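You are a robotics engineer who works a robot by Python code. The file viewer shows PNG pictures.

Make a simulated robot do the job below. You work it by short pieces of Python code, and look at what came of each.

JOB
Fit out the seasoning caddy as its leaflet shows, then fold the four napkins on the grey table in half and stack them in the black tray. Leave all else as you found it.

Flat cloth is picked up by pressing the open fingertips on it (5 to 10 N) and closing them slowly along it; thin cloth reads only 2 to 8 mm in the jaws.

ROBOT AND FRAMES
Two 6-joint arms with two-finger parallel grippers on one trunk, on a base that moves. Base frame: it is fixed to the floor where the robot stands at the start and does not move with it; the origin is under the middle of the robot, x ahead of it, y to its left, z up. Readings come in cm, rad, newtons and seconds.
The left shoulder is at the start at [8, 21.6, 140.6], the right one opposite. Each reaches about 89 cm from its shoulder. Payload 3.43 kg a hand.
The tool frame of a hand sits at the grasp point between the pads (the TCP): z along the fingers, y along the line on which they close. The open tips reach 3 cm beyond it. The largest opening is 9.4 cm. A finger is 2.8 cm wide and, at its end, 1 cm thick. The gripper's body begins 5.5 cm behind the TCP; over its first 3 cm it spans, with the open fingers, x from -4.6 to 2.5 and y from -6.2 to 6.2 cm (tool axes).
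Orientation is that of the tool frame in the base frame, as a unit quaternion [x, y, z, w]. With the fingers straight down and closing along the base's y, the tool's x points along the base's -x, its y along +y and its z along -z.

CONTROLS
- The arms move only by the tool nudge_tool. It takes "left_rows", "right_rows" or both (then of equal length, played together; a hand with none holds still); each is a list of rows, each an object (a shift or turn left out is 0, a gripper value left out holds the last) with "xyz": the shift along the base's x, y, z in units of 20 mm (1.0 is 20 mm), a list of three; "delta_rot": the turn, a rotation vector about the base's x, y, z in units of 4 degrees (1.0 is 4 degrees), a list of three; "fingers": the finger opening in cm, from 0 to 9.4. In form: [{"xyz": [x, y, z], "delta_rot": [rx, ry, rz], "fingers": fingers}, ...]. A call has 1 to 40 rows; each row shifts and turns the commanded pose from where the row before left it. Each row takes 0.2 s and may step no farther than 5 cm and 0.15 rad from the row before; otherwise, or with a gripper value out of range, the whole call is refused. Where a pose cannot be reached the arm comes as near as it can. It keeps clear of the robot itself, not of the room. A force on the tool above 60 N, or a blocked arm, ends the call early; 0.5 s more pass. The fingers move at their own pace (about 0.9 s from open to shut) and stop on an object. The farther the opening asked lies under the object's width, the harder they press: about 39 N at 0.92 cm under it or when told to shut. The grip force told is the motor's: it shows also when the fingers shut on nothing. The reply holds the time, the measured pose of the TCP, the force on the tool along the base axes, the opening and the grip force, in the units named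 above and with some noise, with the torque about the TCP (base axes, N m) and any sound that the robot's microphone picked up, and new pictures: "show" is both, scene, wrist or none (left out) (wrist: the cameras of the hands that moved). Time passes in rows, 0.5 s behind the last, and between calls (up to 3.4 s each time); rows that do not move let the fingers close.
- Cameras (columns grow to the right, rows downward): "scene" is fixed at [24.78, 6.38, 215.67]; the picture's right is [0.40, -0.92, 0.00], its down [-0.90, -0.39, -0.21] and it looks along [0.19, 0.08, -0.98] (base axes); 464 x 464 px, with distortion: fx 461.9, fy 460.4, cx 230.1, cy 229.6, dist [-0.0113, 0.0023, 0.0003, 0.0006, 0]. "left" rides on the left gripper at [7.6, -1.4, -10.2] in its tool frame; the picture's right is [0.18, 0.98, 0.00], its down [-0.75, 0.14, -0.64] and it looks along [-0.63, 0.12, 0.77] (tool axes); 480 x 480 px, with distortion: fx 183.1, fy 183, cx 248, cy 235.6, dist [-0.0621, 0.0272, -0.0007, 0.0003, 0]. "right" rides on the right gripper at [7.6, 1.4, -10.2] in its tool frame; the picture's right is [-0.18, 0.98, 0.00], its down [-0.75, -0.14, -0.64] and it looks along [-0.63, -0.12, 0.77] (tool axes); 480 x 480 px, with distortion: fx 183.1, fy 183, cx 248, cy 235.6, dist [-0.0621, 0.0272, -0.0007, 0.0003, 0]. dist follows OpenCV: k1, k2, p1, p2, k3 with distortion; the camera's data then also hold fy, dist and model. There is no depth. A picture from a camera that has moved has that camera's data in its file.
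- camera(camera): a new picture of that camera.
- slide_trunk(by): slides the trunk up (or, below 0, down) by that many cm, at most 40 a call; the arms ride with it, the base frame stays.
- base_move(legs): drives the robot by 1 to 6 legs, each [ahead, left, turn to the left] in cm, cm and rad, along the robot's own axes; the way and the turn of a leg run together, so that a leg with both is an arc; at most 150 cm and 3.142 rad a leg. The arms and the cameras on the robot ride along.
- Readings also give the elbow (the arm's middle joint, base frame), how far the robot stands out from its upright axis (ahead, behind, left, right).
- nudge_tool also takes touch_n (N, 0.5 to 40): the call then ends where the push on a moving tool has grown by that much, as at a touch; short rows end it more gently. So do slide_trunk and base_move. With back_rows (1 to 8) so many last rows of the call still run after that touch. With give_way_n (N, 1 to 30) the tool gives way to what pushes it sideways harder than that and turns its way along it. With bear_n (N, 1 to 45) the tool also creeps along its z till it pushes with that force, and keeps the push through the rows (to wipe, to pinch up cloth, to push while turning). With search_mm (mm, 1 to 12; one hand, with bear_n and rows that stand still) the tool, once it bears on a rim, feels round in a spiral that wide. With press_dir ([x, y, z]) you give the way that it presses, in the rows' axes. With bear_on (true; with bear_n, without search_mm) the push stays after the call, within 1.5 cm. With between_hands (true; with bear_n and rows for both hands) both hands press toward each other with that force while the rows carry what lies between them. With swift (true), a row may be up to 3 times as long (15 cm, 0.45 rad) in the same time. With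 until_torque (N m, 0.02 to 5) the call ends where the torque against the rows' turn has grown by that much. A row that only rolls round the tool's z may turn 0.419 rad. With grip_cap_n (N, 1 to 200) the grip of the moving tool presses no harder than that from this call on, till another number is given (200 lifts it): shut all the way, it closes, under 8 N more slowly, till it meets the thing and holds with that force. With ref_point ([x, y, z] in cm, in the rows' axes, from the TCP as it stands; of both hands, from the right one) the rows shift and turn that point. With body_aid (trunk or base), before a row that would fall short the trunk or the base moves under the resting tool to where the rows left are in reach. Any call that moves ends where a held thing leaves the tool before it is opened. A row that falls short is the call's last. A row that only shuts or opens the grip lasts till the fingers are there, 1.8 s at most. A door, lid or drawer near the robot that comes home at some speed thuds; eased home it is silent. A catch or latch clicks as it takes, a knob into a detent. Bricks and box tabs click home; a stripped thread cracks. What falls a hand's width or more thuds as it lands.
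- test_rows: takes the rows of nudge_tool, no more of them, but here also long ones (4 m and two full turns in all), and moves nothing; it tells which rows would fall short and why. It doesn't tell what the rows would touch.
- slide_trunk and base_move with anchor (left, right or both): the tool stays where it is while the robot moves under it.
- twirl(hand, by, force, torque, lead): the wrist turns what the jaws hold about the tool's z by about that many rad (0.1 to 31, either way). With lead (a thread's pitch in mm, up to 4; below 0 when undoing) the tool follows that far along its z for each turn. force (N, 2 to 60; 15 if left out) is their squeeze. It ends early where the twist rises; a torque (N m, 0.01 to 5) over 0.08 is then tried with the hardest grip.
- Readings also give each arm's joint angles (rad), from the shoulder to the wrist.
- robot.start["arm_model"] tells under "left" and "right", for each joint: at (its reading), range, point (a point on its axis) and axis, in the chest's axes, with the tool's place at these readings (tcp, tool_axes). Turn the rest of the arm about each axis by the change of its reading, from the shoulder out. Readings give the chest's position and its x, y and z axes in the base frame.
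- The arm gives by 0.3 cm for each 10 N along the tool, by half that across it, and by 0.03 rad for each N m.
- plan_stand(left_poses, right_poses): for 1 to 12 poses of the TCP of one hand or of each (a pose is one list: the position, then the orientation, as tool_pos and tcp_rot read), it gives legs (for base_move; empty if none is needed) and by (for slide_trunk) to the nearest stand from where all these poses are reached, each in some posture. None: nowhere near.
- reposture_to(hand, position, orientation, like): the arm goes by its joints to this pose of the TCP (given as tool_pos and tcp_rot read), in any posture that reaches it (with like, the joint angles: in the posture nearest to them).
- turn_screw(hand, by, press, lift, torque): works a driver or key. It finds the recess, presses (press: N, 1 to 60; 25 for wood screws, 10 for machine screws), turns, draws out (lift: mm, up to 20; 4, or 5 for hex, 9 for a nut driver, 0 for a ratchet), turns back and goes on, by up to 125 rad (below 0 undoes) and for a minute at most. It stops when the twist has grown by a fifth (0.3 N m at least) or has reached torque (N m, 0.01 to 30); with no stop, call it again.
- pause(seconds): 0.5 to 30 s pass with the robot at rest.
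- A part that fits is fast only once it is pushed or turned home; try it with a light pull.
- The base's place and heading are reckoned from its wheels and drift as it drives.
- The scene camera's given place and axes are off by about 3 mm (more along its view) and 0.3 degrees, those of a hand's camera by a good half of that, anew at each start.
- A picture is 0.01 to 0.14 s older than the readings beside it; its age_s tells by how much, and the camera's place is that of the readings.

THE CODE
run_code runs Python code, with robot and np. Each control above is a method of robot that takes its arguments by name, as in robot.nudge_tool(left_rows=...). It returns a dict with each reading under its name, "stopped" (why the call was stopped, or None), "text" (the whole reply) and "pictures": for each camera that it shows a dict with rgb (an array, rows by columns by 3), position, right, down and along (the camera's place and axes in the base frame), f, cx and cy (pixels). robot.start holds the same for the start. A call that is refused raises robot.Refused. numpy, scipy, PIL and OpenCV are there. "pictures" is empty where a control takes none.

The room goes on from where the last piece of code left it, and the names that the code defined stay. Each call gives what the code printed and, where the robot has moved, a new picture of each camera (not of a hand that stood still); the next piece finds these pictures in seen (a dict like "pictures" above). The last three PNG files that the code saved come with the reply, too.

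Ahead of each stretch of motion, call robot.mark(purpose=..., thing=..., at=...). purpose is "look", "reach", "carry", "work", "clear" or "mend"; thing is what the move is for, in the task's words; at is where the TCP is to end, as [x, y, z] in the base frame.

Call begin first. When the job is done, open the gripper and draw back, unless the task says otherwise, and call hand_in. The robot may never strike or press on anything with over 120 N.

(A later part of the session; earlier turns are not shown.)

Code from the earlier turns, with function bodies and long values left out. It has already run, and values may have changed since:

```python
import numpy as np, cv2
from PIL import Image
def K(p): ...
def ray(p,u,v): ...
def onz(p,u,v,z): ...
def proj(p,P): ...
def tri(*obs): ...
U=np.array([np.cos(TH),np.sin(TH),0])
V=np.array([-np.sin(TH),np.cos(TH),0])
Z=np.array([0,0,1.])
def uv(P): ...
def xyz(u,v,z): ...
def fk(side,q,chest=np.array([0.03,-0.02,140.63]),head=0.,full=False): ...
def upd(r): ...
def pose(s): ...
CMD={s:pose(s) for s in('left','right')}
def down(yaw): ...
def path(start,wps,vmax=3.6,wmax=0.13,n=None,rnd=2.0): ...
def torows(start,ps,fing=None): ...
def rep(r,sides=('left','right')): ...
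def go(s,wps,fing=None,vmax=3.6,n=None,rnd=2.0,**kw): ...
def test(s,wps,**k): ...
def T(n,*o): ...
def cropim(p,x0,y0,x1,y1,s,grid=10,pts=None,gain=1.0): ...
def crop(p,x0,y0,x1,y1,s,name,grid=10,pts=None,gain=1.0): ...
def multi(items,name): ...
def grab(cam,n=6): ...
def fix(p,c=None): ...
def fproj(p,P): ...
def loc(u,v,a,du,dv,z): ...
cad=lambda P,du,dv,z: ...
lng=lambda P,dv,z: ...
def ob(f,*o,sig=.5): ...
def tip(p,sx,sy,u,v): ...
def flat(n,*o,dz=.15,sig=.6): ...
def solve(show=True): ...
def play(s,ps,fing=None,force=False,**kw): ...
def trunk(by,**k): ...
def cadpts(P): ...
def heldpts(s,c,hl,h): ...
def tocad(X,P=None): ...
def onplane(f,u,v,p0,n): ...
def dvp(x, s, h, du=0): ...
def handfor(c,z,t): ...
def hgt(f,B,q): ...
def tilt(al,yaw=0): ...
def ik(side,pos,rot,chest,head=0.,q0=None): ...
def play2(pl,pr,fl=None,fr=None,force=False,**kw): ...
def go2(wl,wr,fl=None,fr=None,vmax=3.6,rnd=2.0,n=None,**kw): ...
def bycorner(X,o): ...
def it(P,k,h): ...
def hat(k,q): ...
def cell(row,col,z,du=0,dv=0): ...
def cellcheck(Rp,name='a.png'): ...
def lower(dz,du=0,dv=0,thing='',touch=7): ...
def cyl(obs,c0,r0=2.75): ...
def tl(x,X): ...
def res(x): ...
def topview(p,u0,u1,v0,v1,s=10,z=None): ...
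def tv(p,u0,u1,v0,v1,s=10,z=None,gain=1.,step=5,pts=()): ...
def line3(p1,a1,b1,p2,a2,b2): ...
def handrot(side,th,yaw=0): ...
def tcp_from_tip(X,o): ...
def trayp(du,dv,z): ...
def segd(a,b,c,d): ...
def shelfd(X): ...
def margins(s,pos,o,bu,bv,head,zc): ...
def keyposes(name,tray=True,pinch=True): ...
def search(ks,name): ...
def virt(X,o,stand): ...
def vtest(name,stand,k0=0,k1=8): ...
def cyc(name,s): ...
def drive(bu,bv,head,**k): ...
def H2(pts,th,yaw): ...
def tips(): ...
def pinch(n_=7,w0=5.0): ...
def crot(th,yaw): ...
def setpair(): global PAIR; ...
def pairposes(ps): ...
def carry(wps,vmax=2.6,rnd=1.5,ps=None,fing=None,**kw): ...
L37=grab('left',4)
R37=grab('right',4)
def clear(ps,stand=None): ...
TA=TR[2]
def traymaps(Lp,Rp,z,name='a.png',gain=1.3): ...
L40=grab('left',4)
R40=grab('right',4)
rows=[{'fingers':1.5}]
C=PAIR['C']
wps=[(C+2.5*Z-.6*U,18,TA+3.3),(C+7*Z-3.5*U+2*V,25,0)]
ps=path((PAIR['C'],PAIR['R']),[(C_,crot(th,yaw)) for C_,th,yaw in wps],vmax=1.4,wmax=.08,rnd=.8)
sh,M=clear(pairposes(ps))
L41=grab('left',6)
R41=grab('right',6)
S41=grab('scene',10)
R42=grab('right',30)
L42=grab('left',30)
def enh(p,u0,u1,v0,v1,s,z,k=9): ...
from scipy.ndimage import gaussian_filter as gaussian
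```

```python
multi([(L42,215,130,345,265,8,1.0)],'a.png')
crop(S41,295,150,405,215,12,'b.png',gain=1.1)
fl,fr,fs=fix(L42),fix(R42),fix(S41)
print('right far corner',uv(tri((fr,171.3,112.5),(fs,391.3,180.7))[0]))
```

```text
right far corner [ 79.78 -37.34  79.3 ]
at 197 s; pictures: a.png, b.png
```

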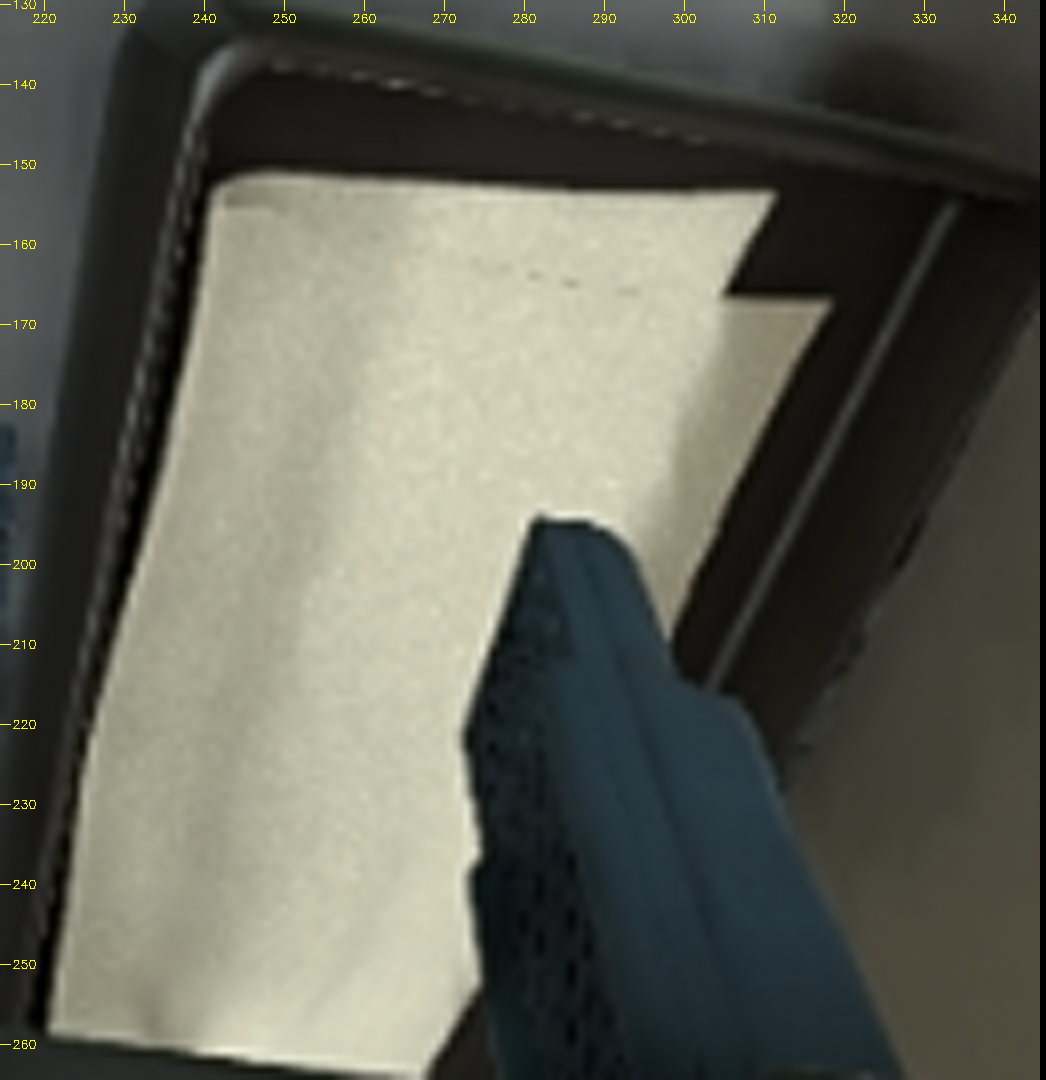

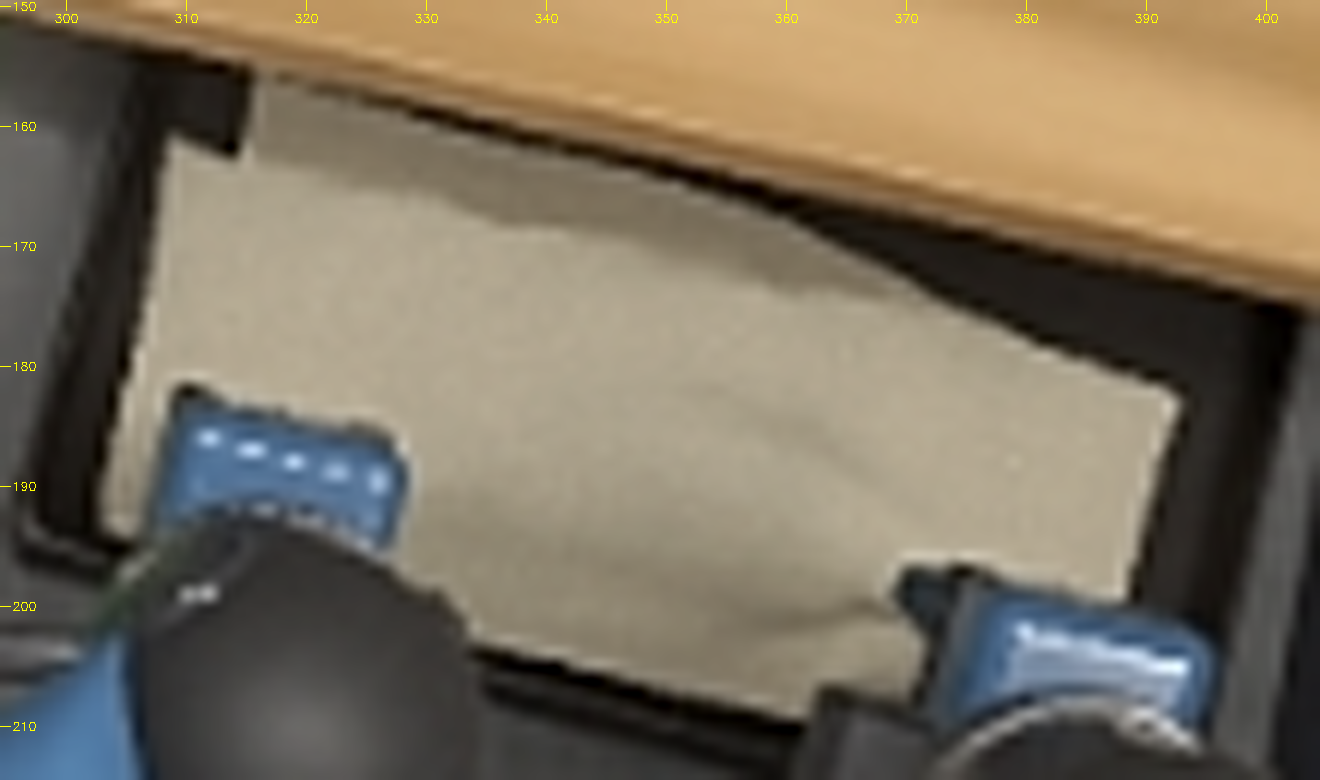

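```python
Image.fromarray(np.hstack([tv(L37,54,88,-10,24,19,gain=1.3),tv(R37,54,88,-10,24,19,gain=1.3)])).save('a.png')
Image.fromarray(np.hstack([tv(L41,54,88,-10,24,19,gain=1.5),tv(S41,54,88,-10,24,19,gain=1.3)])).save('b.png')
oE=handrot('right',35,TA)
EDGE=np.array([0,1.15,3.0])
print(uv(oE.apply(EDGE)),uv(oE.apply([0,-1.15,3])))
```

```text
[ 0.78 -0.05 -3.12] [ 2.66 -0.17 -1.8 ]
at 197 s; pictures: a.png, b.png
```

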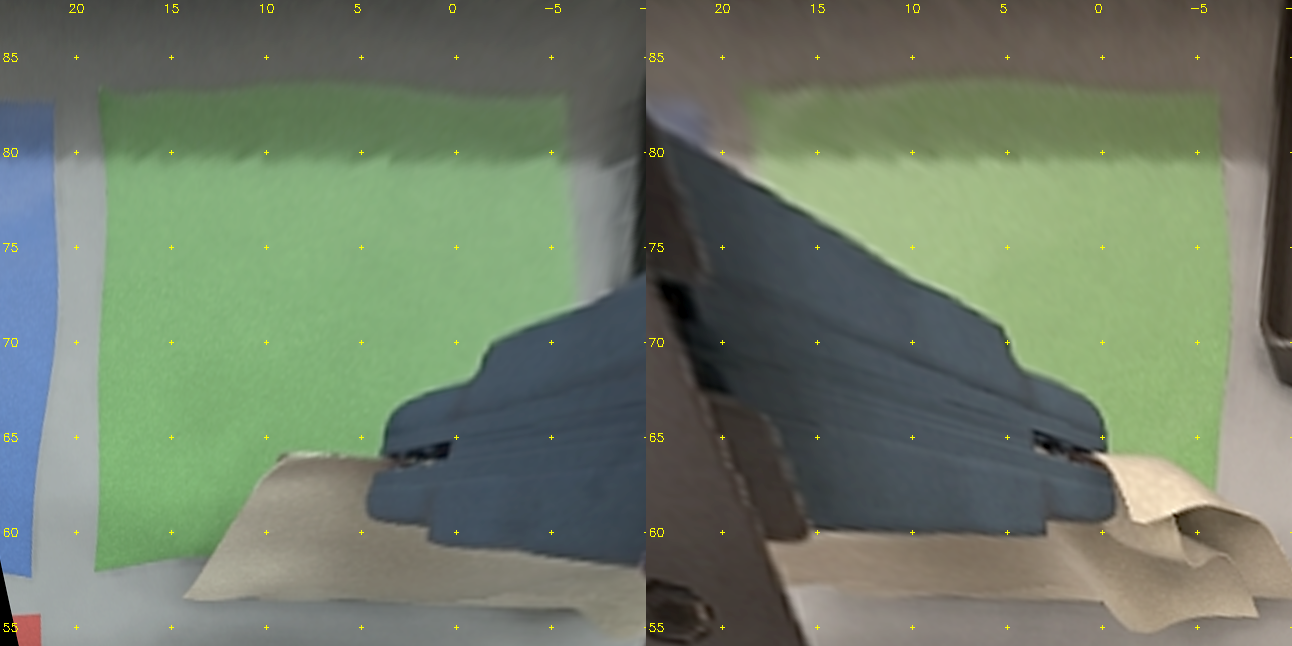

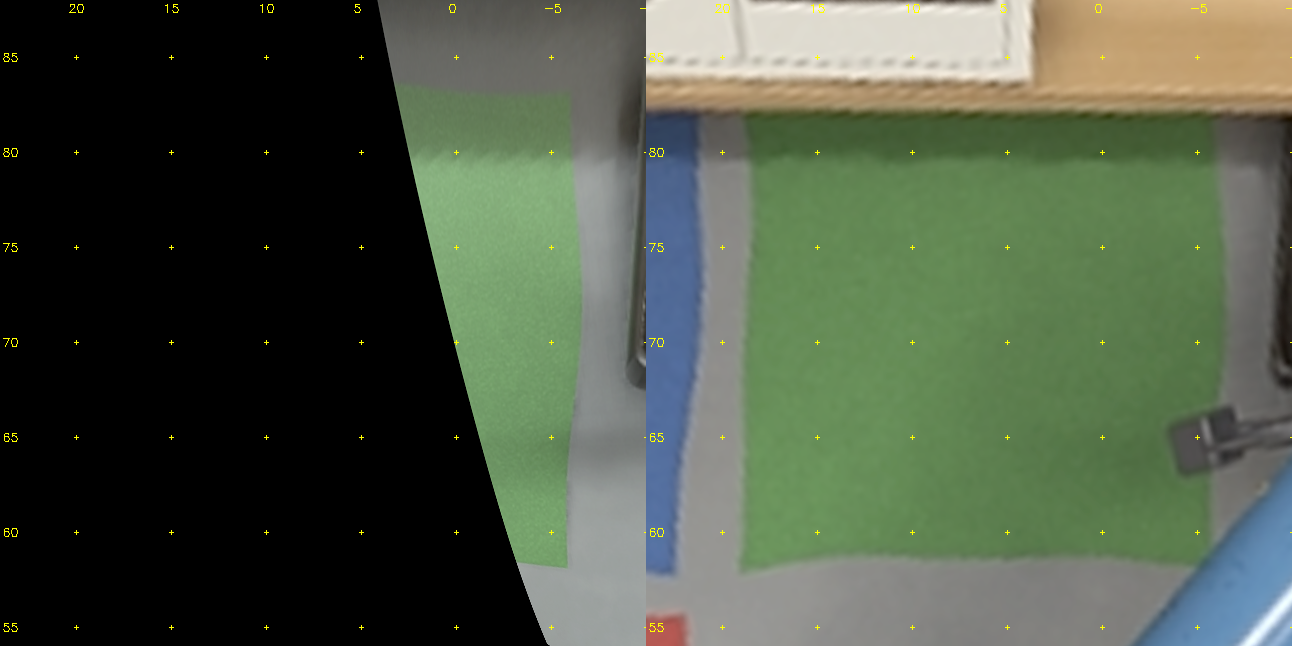

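```python
BIAS=0.55
PIN=[xyz(70.8+BIAS,14.9,0),xyz(70.7+BIAS,-2.7,0)];YAW=-0.3
hl=H2([X+84.0*Z for X in PIN],0,YAW)[0]
oL_=handrot('left',14,0)
wl=[(tcp_from_tip(xyz(69,8,87),oL_),oL_),hl]
e0=xyz(80.6,-15.0,82.0)
wr=[(xyz(77,-18,87.5)-oE.apply(EDGE),oE),(e0-oE.apply(EDGE),oE)]
n=max(len(path(CMD['left'],wl,vmax=3)),len(path(CMD['right'],wr,vmax=3)))+1
pl=path(CMD['left'],wl,vmax=3,n=n,rnd=1.5);pr=path(CMD['right'],wr,vmax=3,n=n,rnd=1.5)
sh,M=clear([pl,pr]);assert sh>2 and M[3]>0
robot.mark(purpose='mend',thing='cream napkin',at=wr[-1][0].tolist())
r=play2(pl,pr,3.6,0.0)
R43=grab('right',6)
Image.fromarray(tv(R43,63,88,-30,-6,30,80.9,1.3,pts=[(80.6,-15)])).save('a.png')
```

```text
shelf 2.3 reach,fold,pitch,bottles,table [ 5.4 20.7  9.9  2.8 12.8]
t 200.0 stopped: None
left uv [71.41 14.89 86.75] err [ 0.06 -0.01 -0.25] rot err [-0.06 -0.25 -0.08] F [-0.1, -1.4, 0.9] T [0.11, -0.13, 0.1] w 3.57 0.1 q [-0.099, 0.499, 0.0, 1.134, 0.002, -1.628, -1.477]
right uv [ 79.87 -15.09  84.92] err [ 0.05 -0.14 -0.2 ] rot err [ 0.04  0.29 -0.07] F [1.2, -1.1, 3.2] T [0.07, 0.07, -0.18] w 0.0 26.4 q [-0.173, 0.431, 0.0, 1.072, -0.166, -0.916, -1.276]
at 200 s; pictures: scene, right, left, a.png
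```

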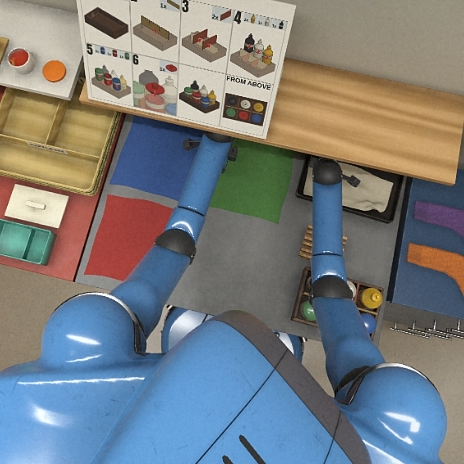

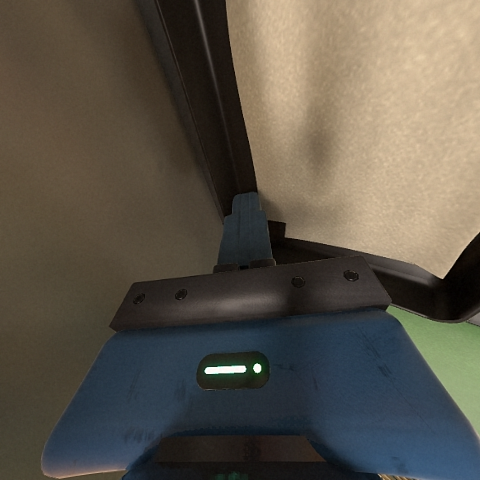

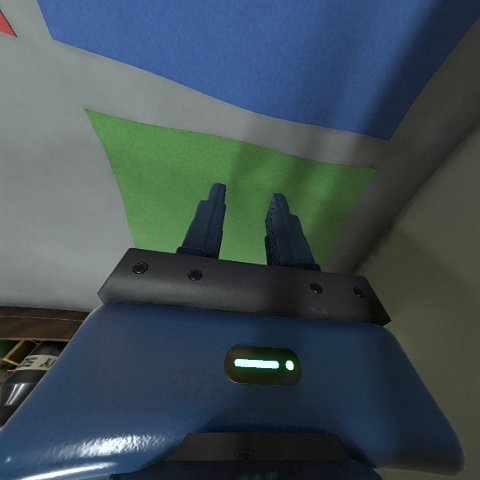

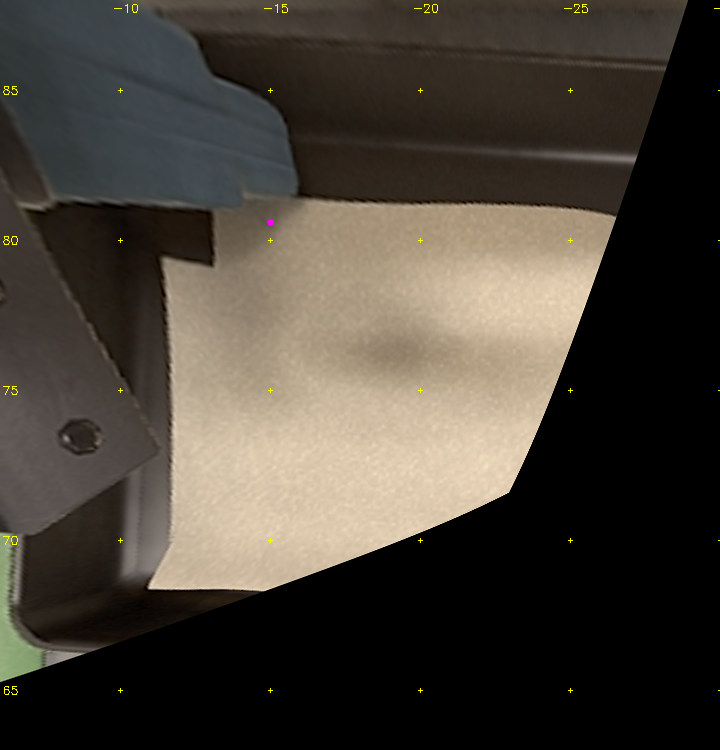

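```python
pc,oc_=CMD['right']
r=go('right',[(pc+.3*U+.1*V-.95*Z,oc_)],n=2)
pc=CMD['right'][0]
ps=[(pc,oc_)]*4+path((pc,oc_),[(pc-.9*U+1.9*V,oc_)],n=7)
robot.mark(purpose='mend',thing='cream napkin',at=ps[-1][0].tolist())
r=play('right',ps,bear_n=5,press_dir=[0,0,-1])
CMD['right']=pose('right');p,o=pose('right');print(uv(p+o.apply(EDGE)))
R44=grab('right',6);S44=grab('scene',8)
Image.fromarray(np.hstack([tv(R44,63,88,-30,-6,25,80.5,1.3),tv(S44,63,88,-42,-6,25,80.5,1.3)])).save('a.png')
```

```text
t 200.9 stopped: None
right uv [ 80.27 -14.91  83.95] err [ 0.15 -0.06 -0.22] rot err [ 0.04  0.29 -0.07] F [-0.1, -0.5, 2.1] T [-0.05, -0.08, -0.04] w 0.0 26.9 q [-0.175, 0.454, 0.0, 1.005, -0.173, -0.873, -1.264]
t 203.6 stopped: None
right uv [ 79.28 -13.04  83.61] err [ 0.06 -0.09 -0.56] rot err [ 0.12  0.22 -0.05] F [1.3, -1.8, 6.0] T [0.08, -0.14, -0.06] w 0.0 26.8 q [-0.215, 0.435, 0.0, 1.025, -0.202, -0.878, -1.211]
[ 80.05 -13.08  80.49]
at 204 s; pictures: scene, right, a.png
```

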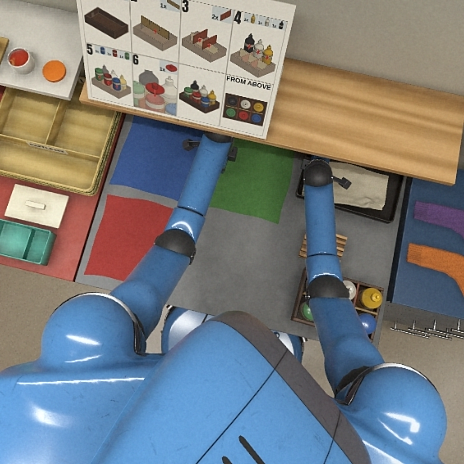

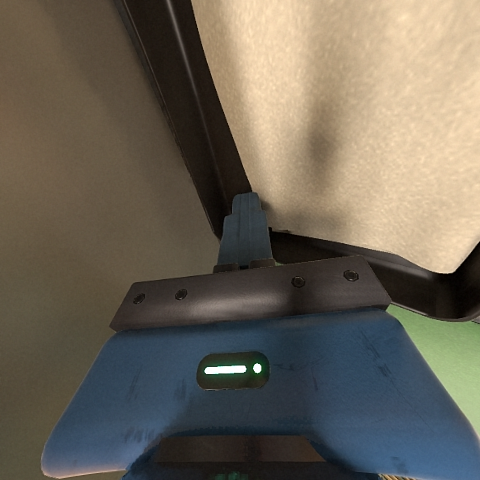

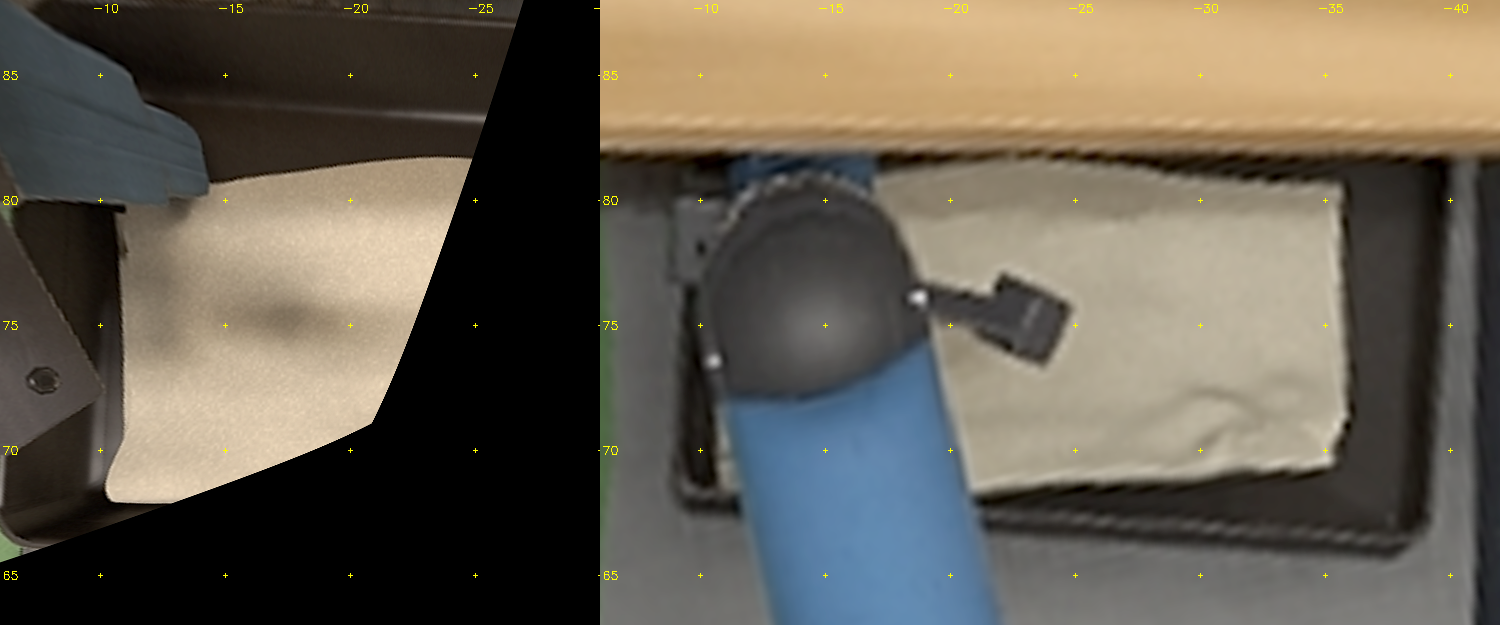

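```python
pc,oc_=CMD['right']
hr=H2([X+83.0*Z for X in PIN],0,YAW)[1];b=H2([X+80.7*Z for X in PIN],0,YAW)
oR_=handrot('right',17,0)
wr=[(pc+3.5*Z-1*U,oc_),(tcp_from_tip(xyz(73,-6,85.5),oR_),oR_),hr,b[1]]
pr=path(CMD['right'],wr,vmax=2.2,wmax=.1,rnd=.9);n=len(pr)
pl=[CMD['left']]*(n-5)+path(CMD['left'],[b[0]],n=5)
sh,M=clear([pl,pr]);assert sh>2 and M[3]>0
robot.mark(purpose='reach',thing='green napkin',at=b[1][0].tolist())
r=play2(pl,pr,None,[None,None,None]+[3.6]*(n-3))
L45=grab('left',5);R45=grab('right',5);S45=grab('scene',8)
Image.fromarray(np.hstack([tv(L45,55,87,2,24,22,gain=1.3),tv(R45,55,87,-12,10,22,gain=1.3)])).save('a.png')
Image.fromarray(tv(S45,63,88,-42,-6,25,80.5,1.3)).save('b.png')
```

```text
shelf 3.4 reach,fold,pitch,bottles,table [ 1.6 31.9  9.9  3.2 16.1]
t 207.3 stopped: None
left uv [71.47 14.89 83.55] err [ 0.12 -0.01 -0.15] rot err [-0.06 -0.25  0.  ] F [0.5, 0.0, -0.1] T [-0.15, 0.21, -0.01] w 3.57 0.0 q [-0.101, 0.513, 0.0, 1.012, 0.0, -1.518, -1.475]
right uv [71.3  -2.71 83.57] err [ 0.05 -0.01 -0.13] rot err [0.15 0.18 0.33] F [0.7, 0.8, -0.4] T [0.02, 0.03, -0.01] w 3.6 0.0 q [-0.368, 0.665, 0.0, 0.747, 0.003, -1.412, -1.204]
at 207 s; pictures: scene, right, left, a.png, b.png
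```

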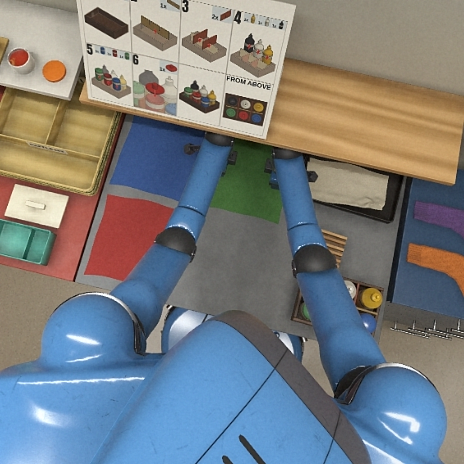

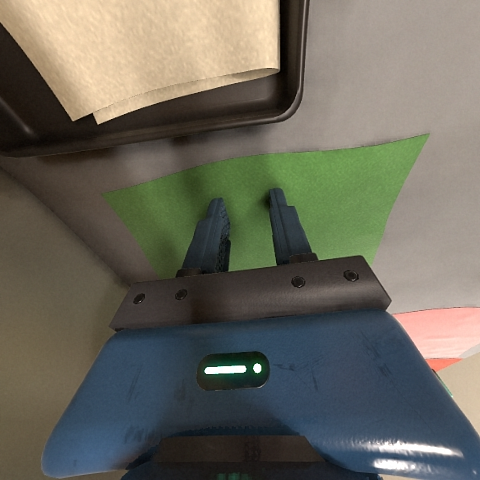

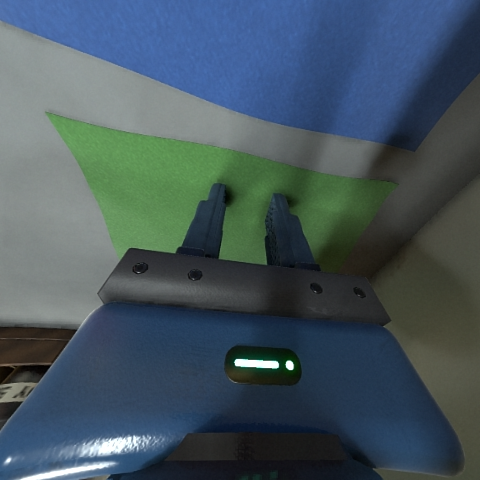

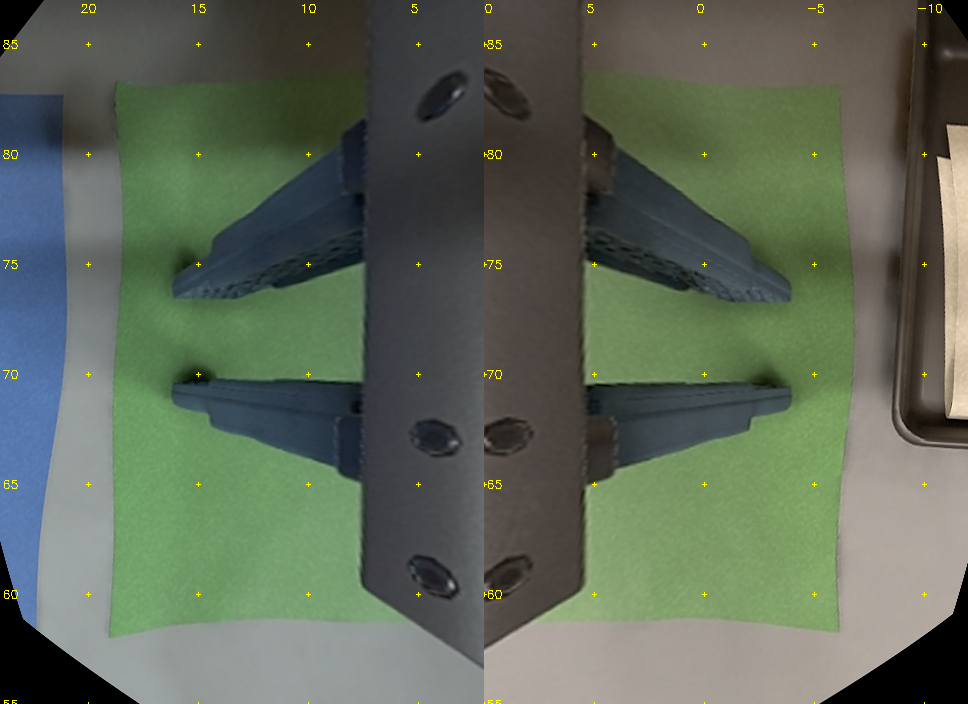

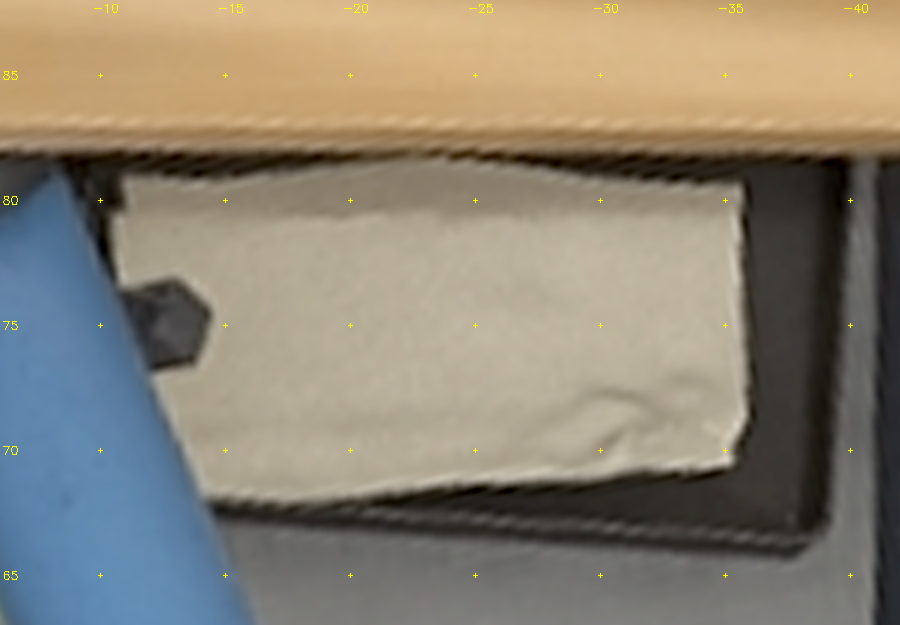

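```python
robot.mark(purpose='work',thing='green napkin',at=(CMD['right'][0]-.5*Z).tolist())
r=pinch(8,3.6)
L46=grab('left',6);R46=grab('right',6)
Image.fromarray(np.hstack([tv(L46,56,86,2,26,24,gain=1.3),tv(R46,56,86,-12,12,24,gain=1.3)])).save('a.png')
multi([(L46,200,140,300,230,7,1.3),(R46,200,140,300,230,7,1.3)],'b.png')
```

```text
t 215.0 stopped: None
left uv [71.37 14.88 83.1 ] err [0. 0. 0.] rot err [0. 0. 0.] F [-2.8, -1.1, 7.2] T [0.19, 0.16, 0.1] w 0.17 17.4 q [-0.101, 0.524, 0.0, 0.974, -0.002, -1.497, -1.475]
right uv [71.17 -2.66 83.11] err [0. 0. 0.] rot err [0. 0. 0.] F [-1.1, 0.6, 8.9] T [0.02, 0.18, -0.04] w 0.2 22.2 q [-0.37, 0.674, 0.0, 0.712, 0.0, -1.382, -1.203]
tips [array([71.38, 14.88, 80.1 ]), array([71.19, -2.66, 80.11])]
at 215 s; pictures: scene, right, left, a.png, b.png
```

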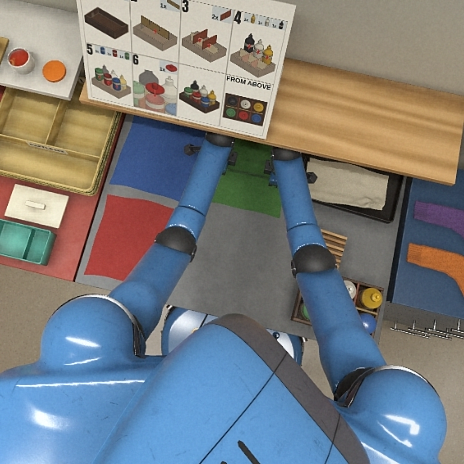

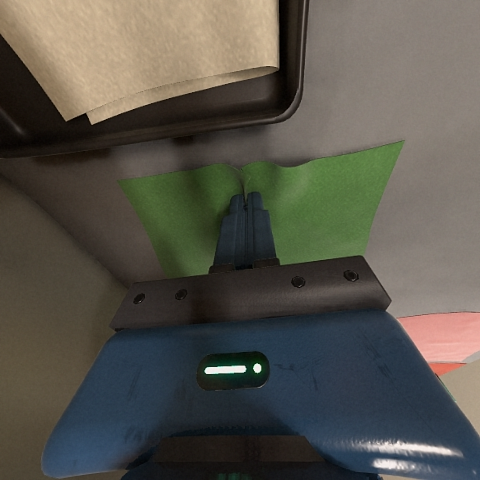

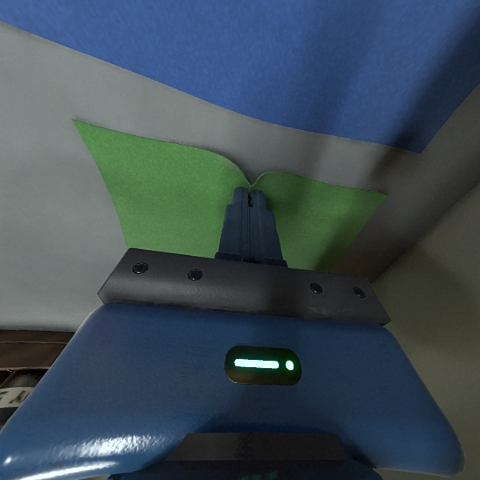

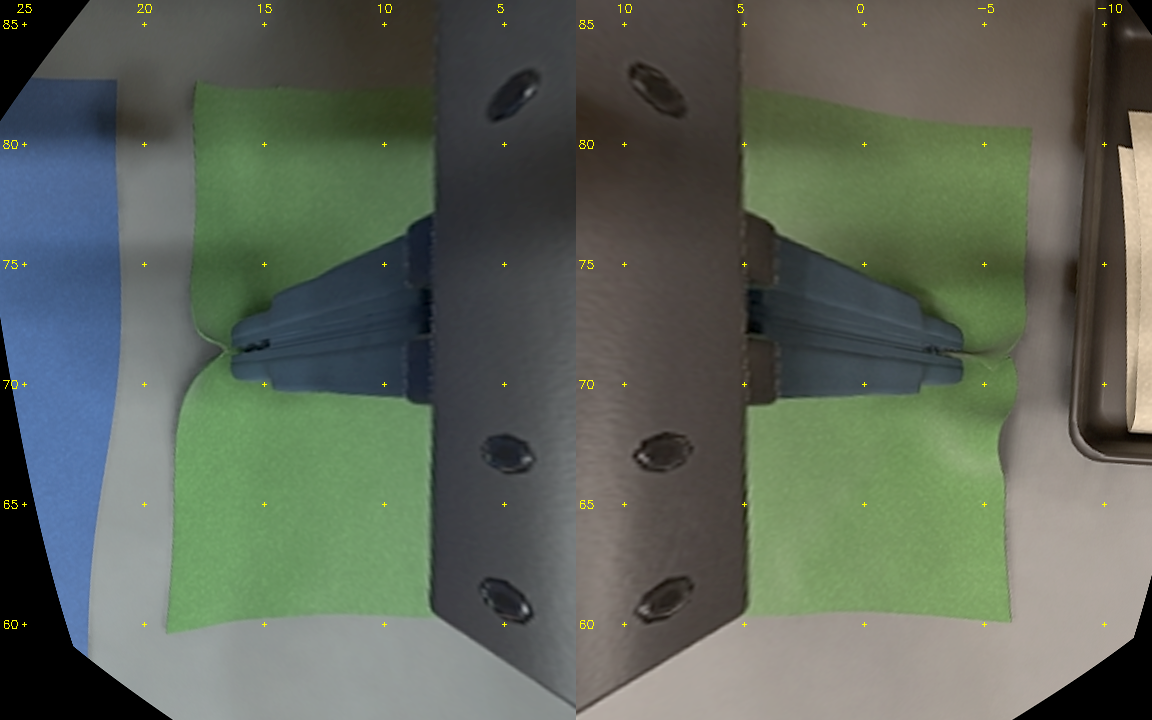

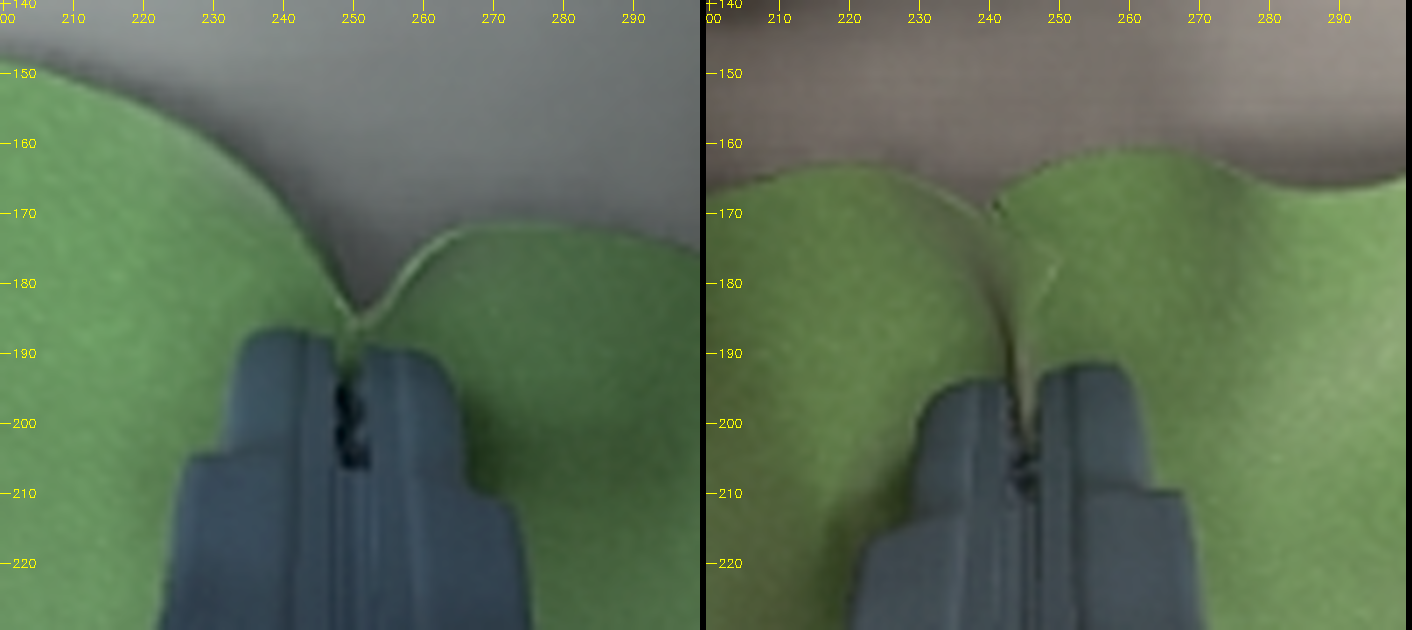

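```python
setpair();C0=PAIR['C']
SY=-1.0;SV=-23.5
def stk(u,z): return xyz(u,SV+(u-75)*np.tan(np.radians(SY)),z)
wps=[(C0+3*Z,5,-.3),(C0+9*Z,28,-.3),(xyz(71.3,3,94.9),42,-.5),(xyz(76,-17,94.9),52,SY),(stk(80.9,93.3),56,SY)]
ps=path((PAIR['C'],PAIR['R']),[(C,crot(th,yaw)) for C,th,yaw in wps],vmax=2.3,wmax=.11,rnd=1.5)
sh,M=clear(pairposes(ps));assert sh>2 and M[3]>.5
robot.mark(purpose='carry',thing='green napkin',at=pairposes(ps)[1][-1][0].tolist())
r=carry(None,ps=ps)
L47=grab('left',4);R47=grab('right',4)
multi([(L47,90,40,320,280,3,1.5),(R47,170,40,400,280,3,1.5)],'a.png')
```

```text
pair [71.28  6.11 80.11] 0.1 -0.6 17.54
shelf 3.1 reach,fold,pitch,bottles,table [ 1.9 19.5 12.6  2.5 12.8]
t 220.2 stopped: None
left uv [ 78.63 -14.85  94.52] err [ 0.06 -0.05 -0.45] rot err [-0.35  0.05 -0.  ] F [-0.2, -2.9, -0.5] T [-0.11, -0.23, 0.15] w 0.17 17.4 q [-0.682, 0.595, 0.0, 0.934, -0.763, -0.827, -0.574]
right uv [ 78.37 -32.39  94.52] err [ 0.12 -0.06 -0.45] rot err [ 0.11  0.65 -0.16] F [-0.5, 0.3, 4.1] T [-0.24, 0.07, -0.22] w 0.2 21.5 q [0.211, 0.218, 0.0, 1.52, 0.225, -0.789, -1.85]
tips [array([ 81.12, -14.9 ,  92.84]), array([ 80.85, -32.44,  92.83])]
at 221 s; pictures: scene, right, left, a.png
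```

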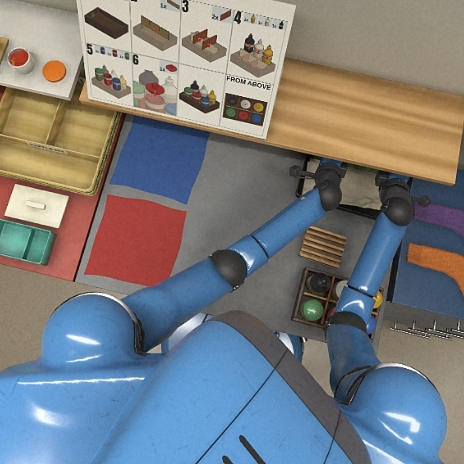

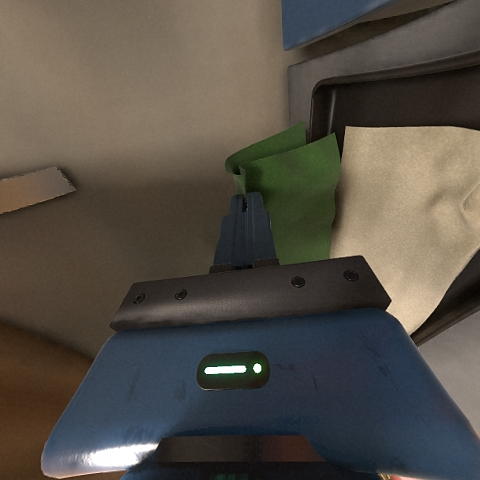

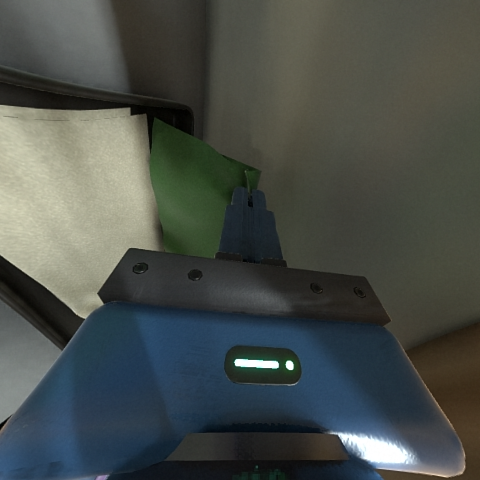

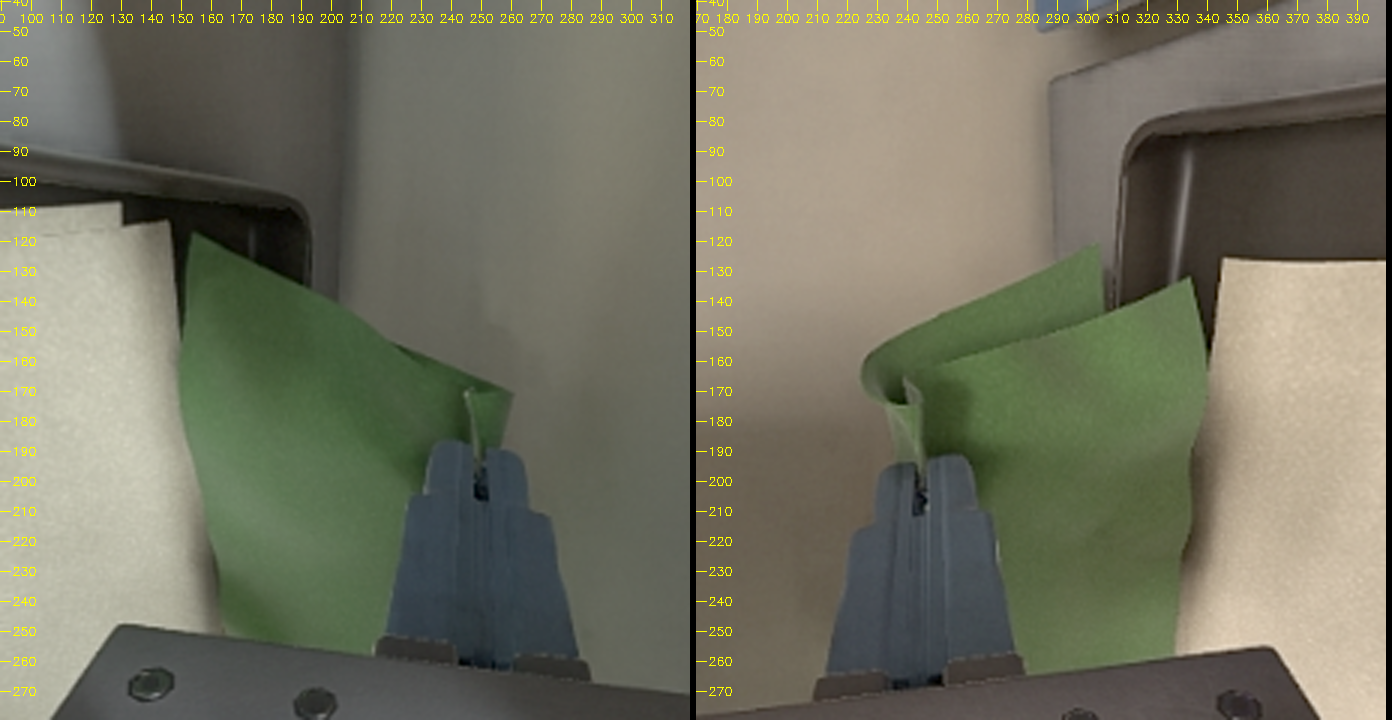

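```python
wps=[(stk(75.3,88.0),41,SY),(stk(70.1,82.55),22,SY)]
ps=path((PAIR['C'],PAIR['R']),[(C,crot(th,yaw)) for C,th,yaw in wps],vmax=1.3,wmax=.1,rnd=1)
sh,M=clear(pairposes(ps))
robot.mark(purpose='carry',thing='green napkin',at=pairposes(ps)[1][-1][0].tolist())
r=carry(None,ps=ps)
L48=grab('left',4);R48=grab('right',4)
traymaps(L48,R48,80.7)
```

```text
shelf 6.5 reach,fold,pitch,bottles,table [ 2.7 26.4 20.   1.8 13.4]
t 224.0 stopped: None
left uv [ 69.23 -14.68  84.83] err [ 0.1  -0.05 -0.5 ] rot err [-0.    0.08 -0.02] F [0.4, -3.0, -0.9] T [0.23, -0.24, 0.04] w 0.17 16.6 q [-0.686, 0.613, 0.0, 0.833, -0.258, -1.152, -0.827]
right uv [ 68.9  -32.17  84.87] err [ 0.09 -0.01 -0.46] rot err [-0.22  0.39 -0.26] F [0.3, 0.4, 2.7] T [0.16, -0.04, -0.02] w 0.2 22.0 q [0.209, 0.213, 0.0, 1.461, 0.07, -1.299, -1.78]
tips [array([ 70.35, -14.7 ,  82.05]), array([ 70.02, -32.2 ,  82.08])]
at 224 s; pictures: scene, right, left, a.png
```

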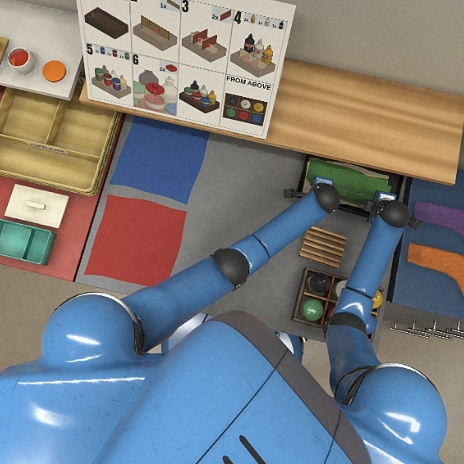

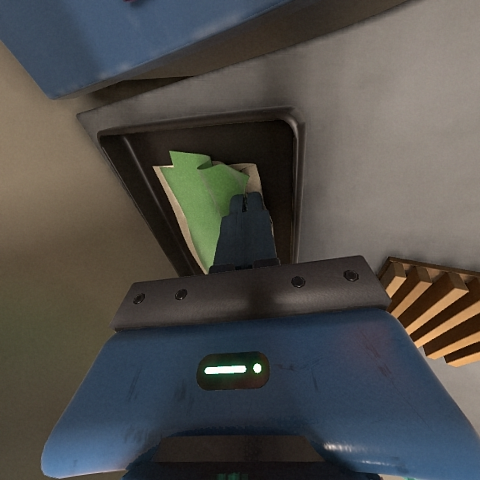

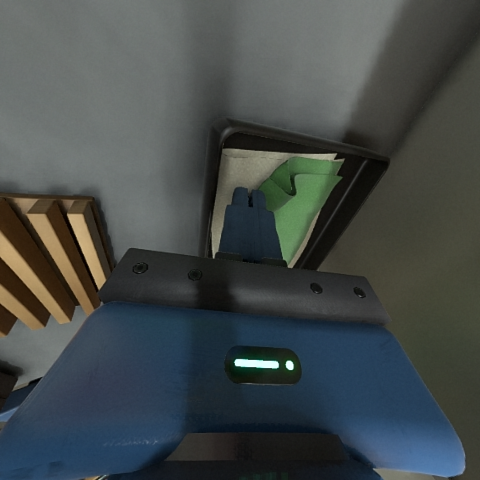

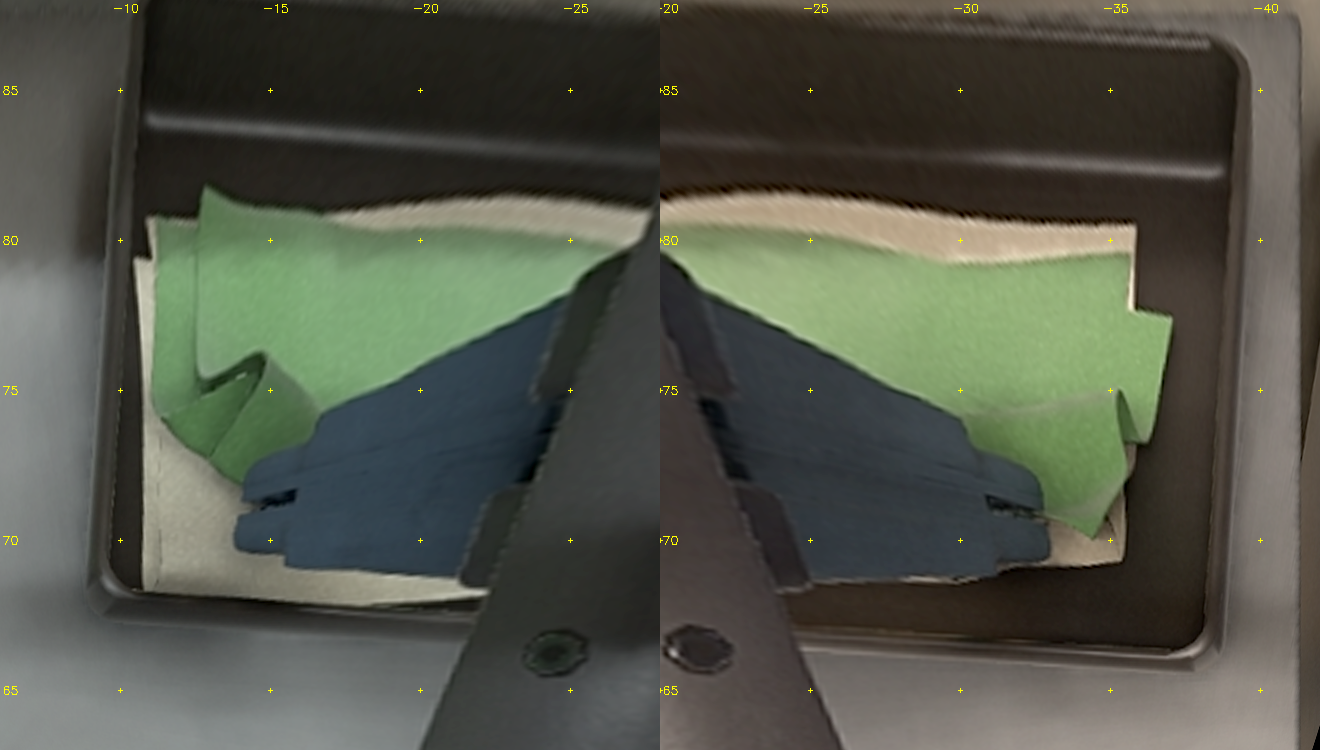

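```python
L49=grab('left',12);R49=grab('right',12);S49=grab('scene',16)
crop(L49,215,135,355,235,10,'a.png',gain=1.3)
crop(R49,145,135,285,235,10,'b.png',gain=1.3)
crop(S49,295,150,405,215,12,'c.png',gain=1.4)
```

```text
at 224 s; pictures: a.png, b.png, c.png
```

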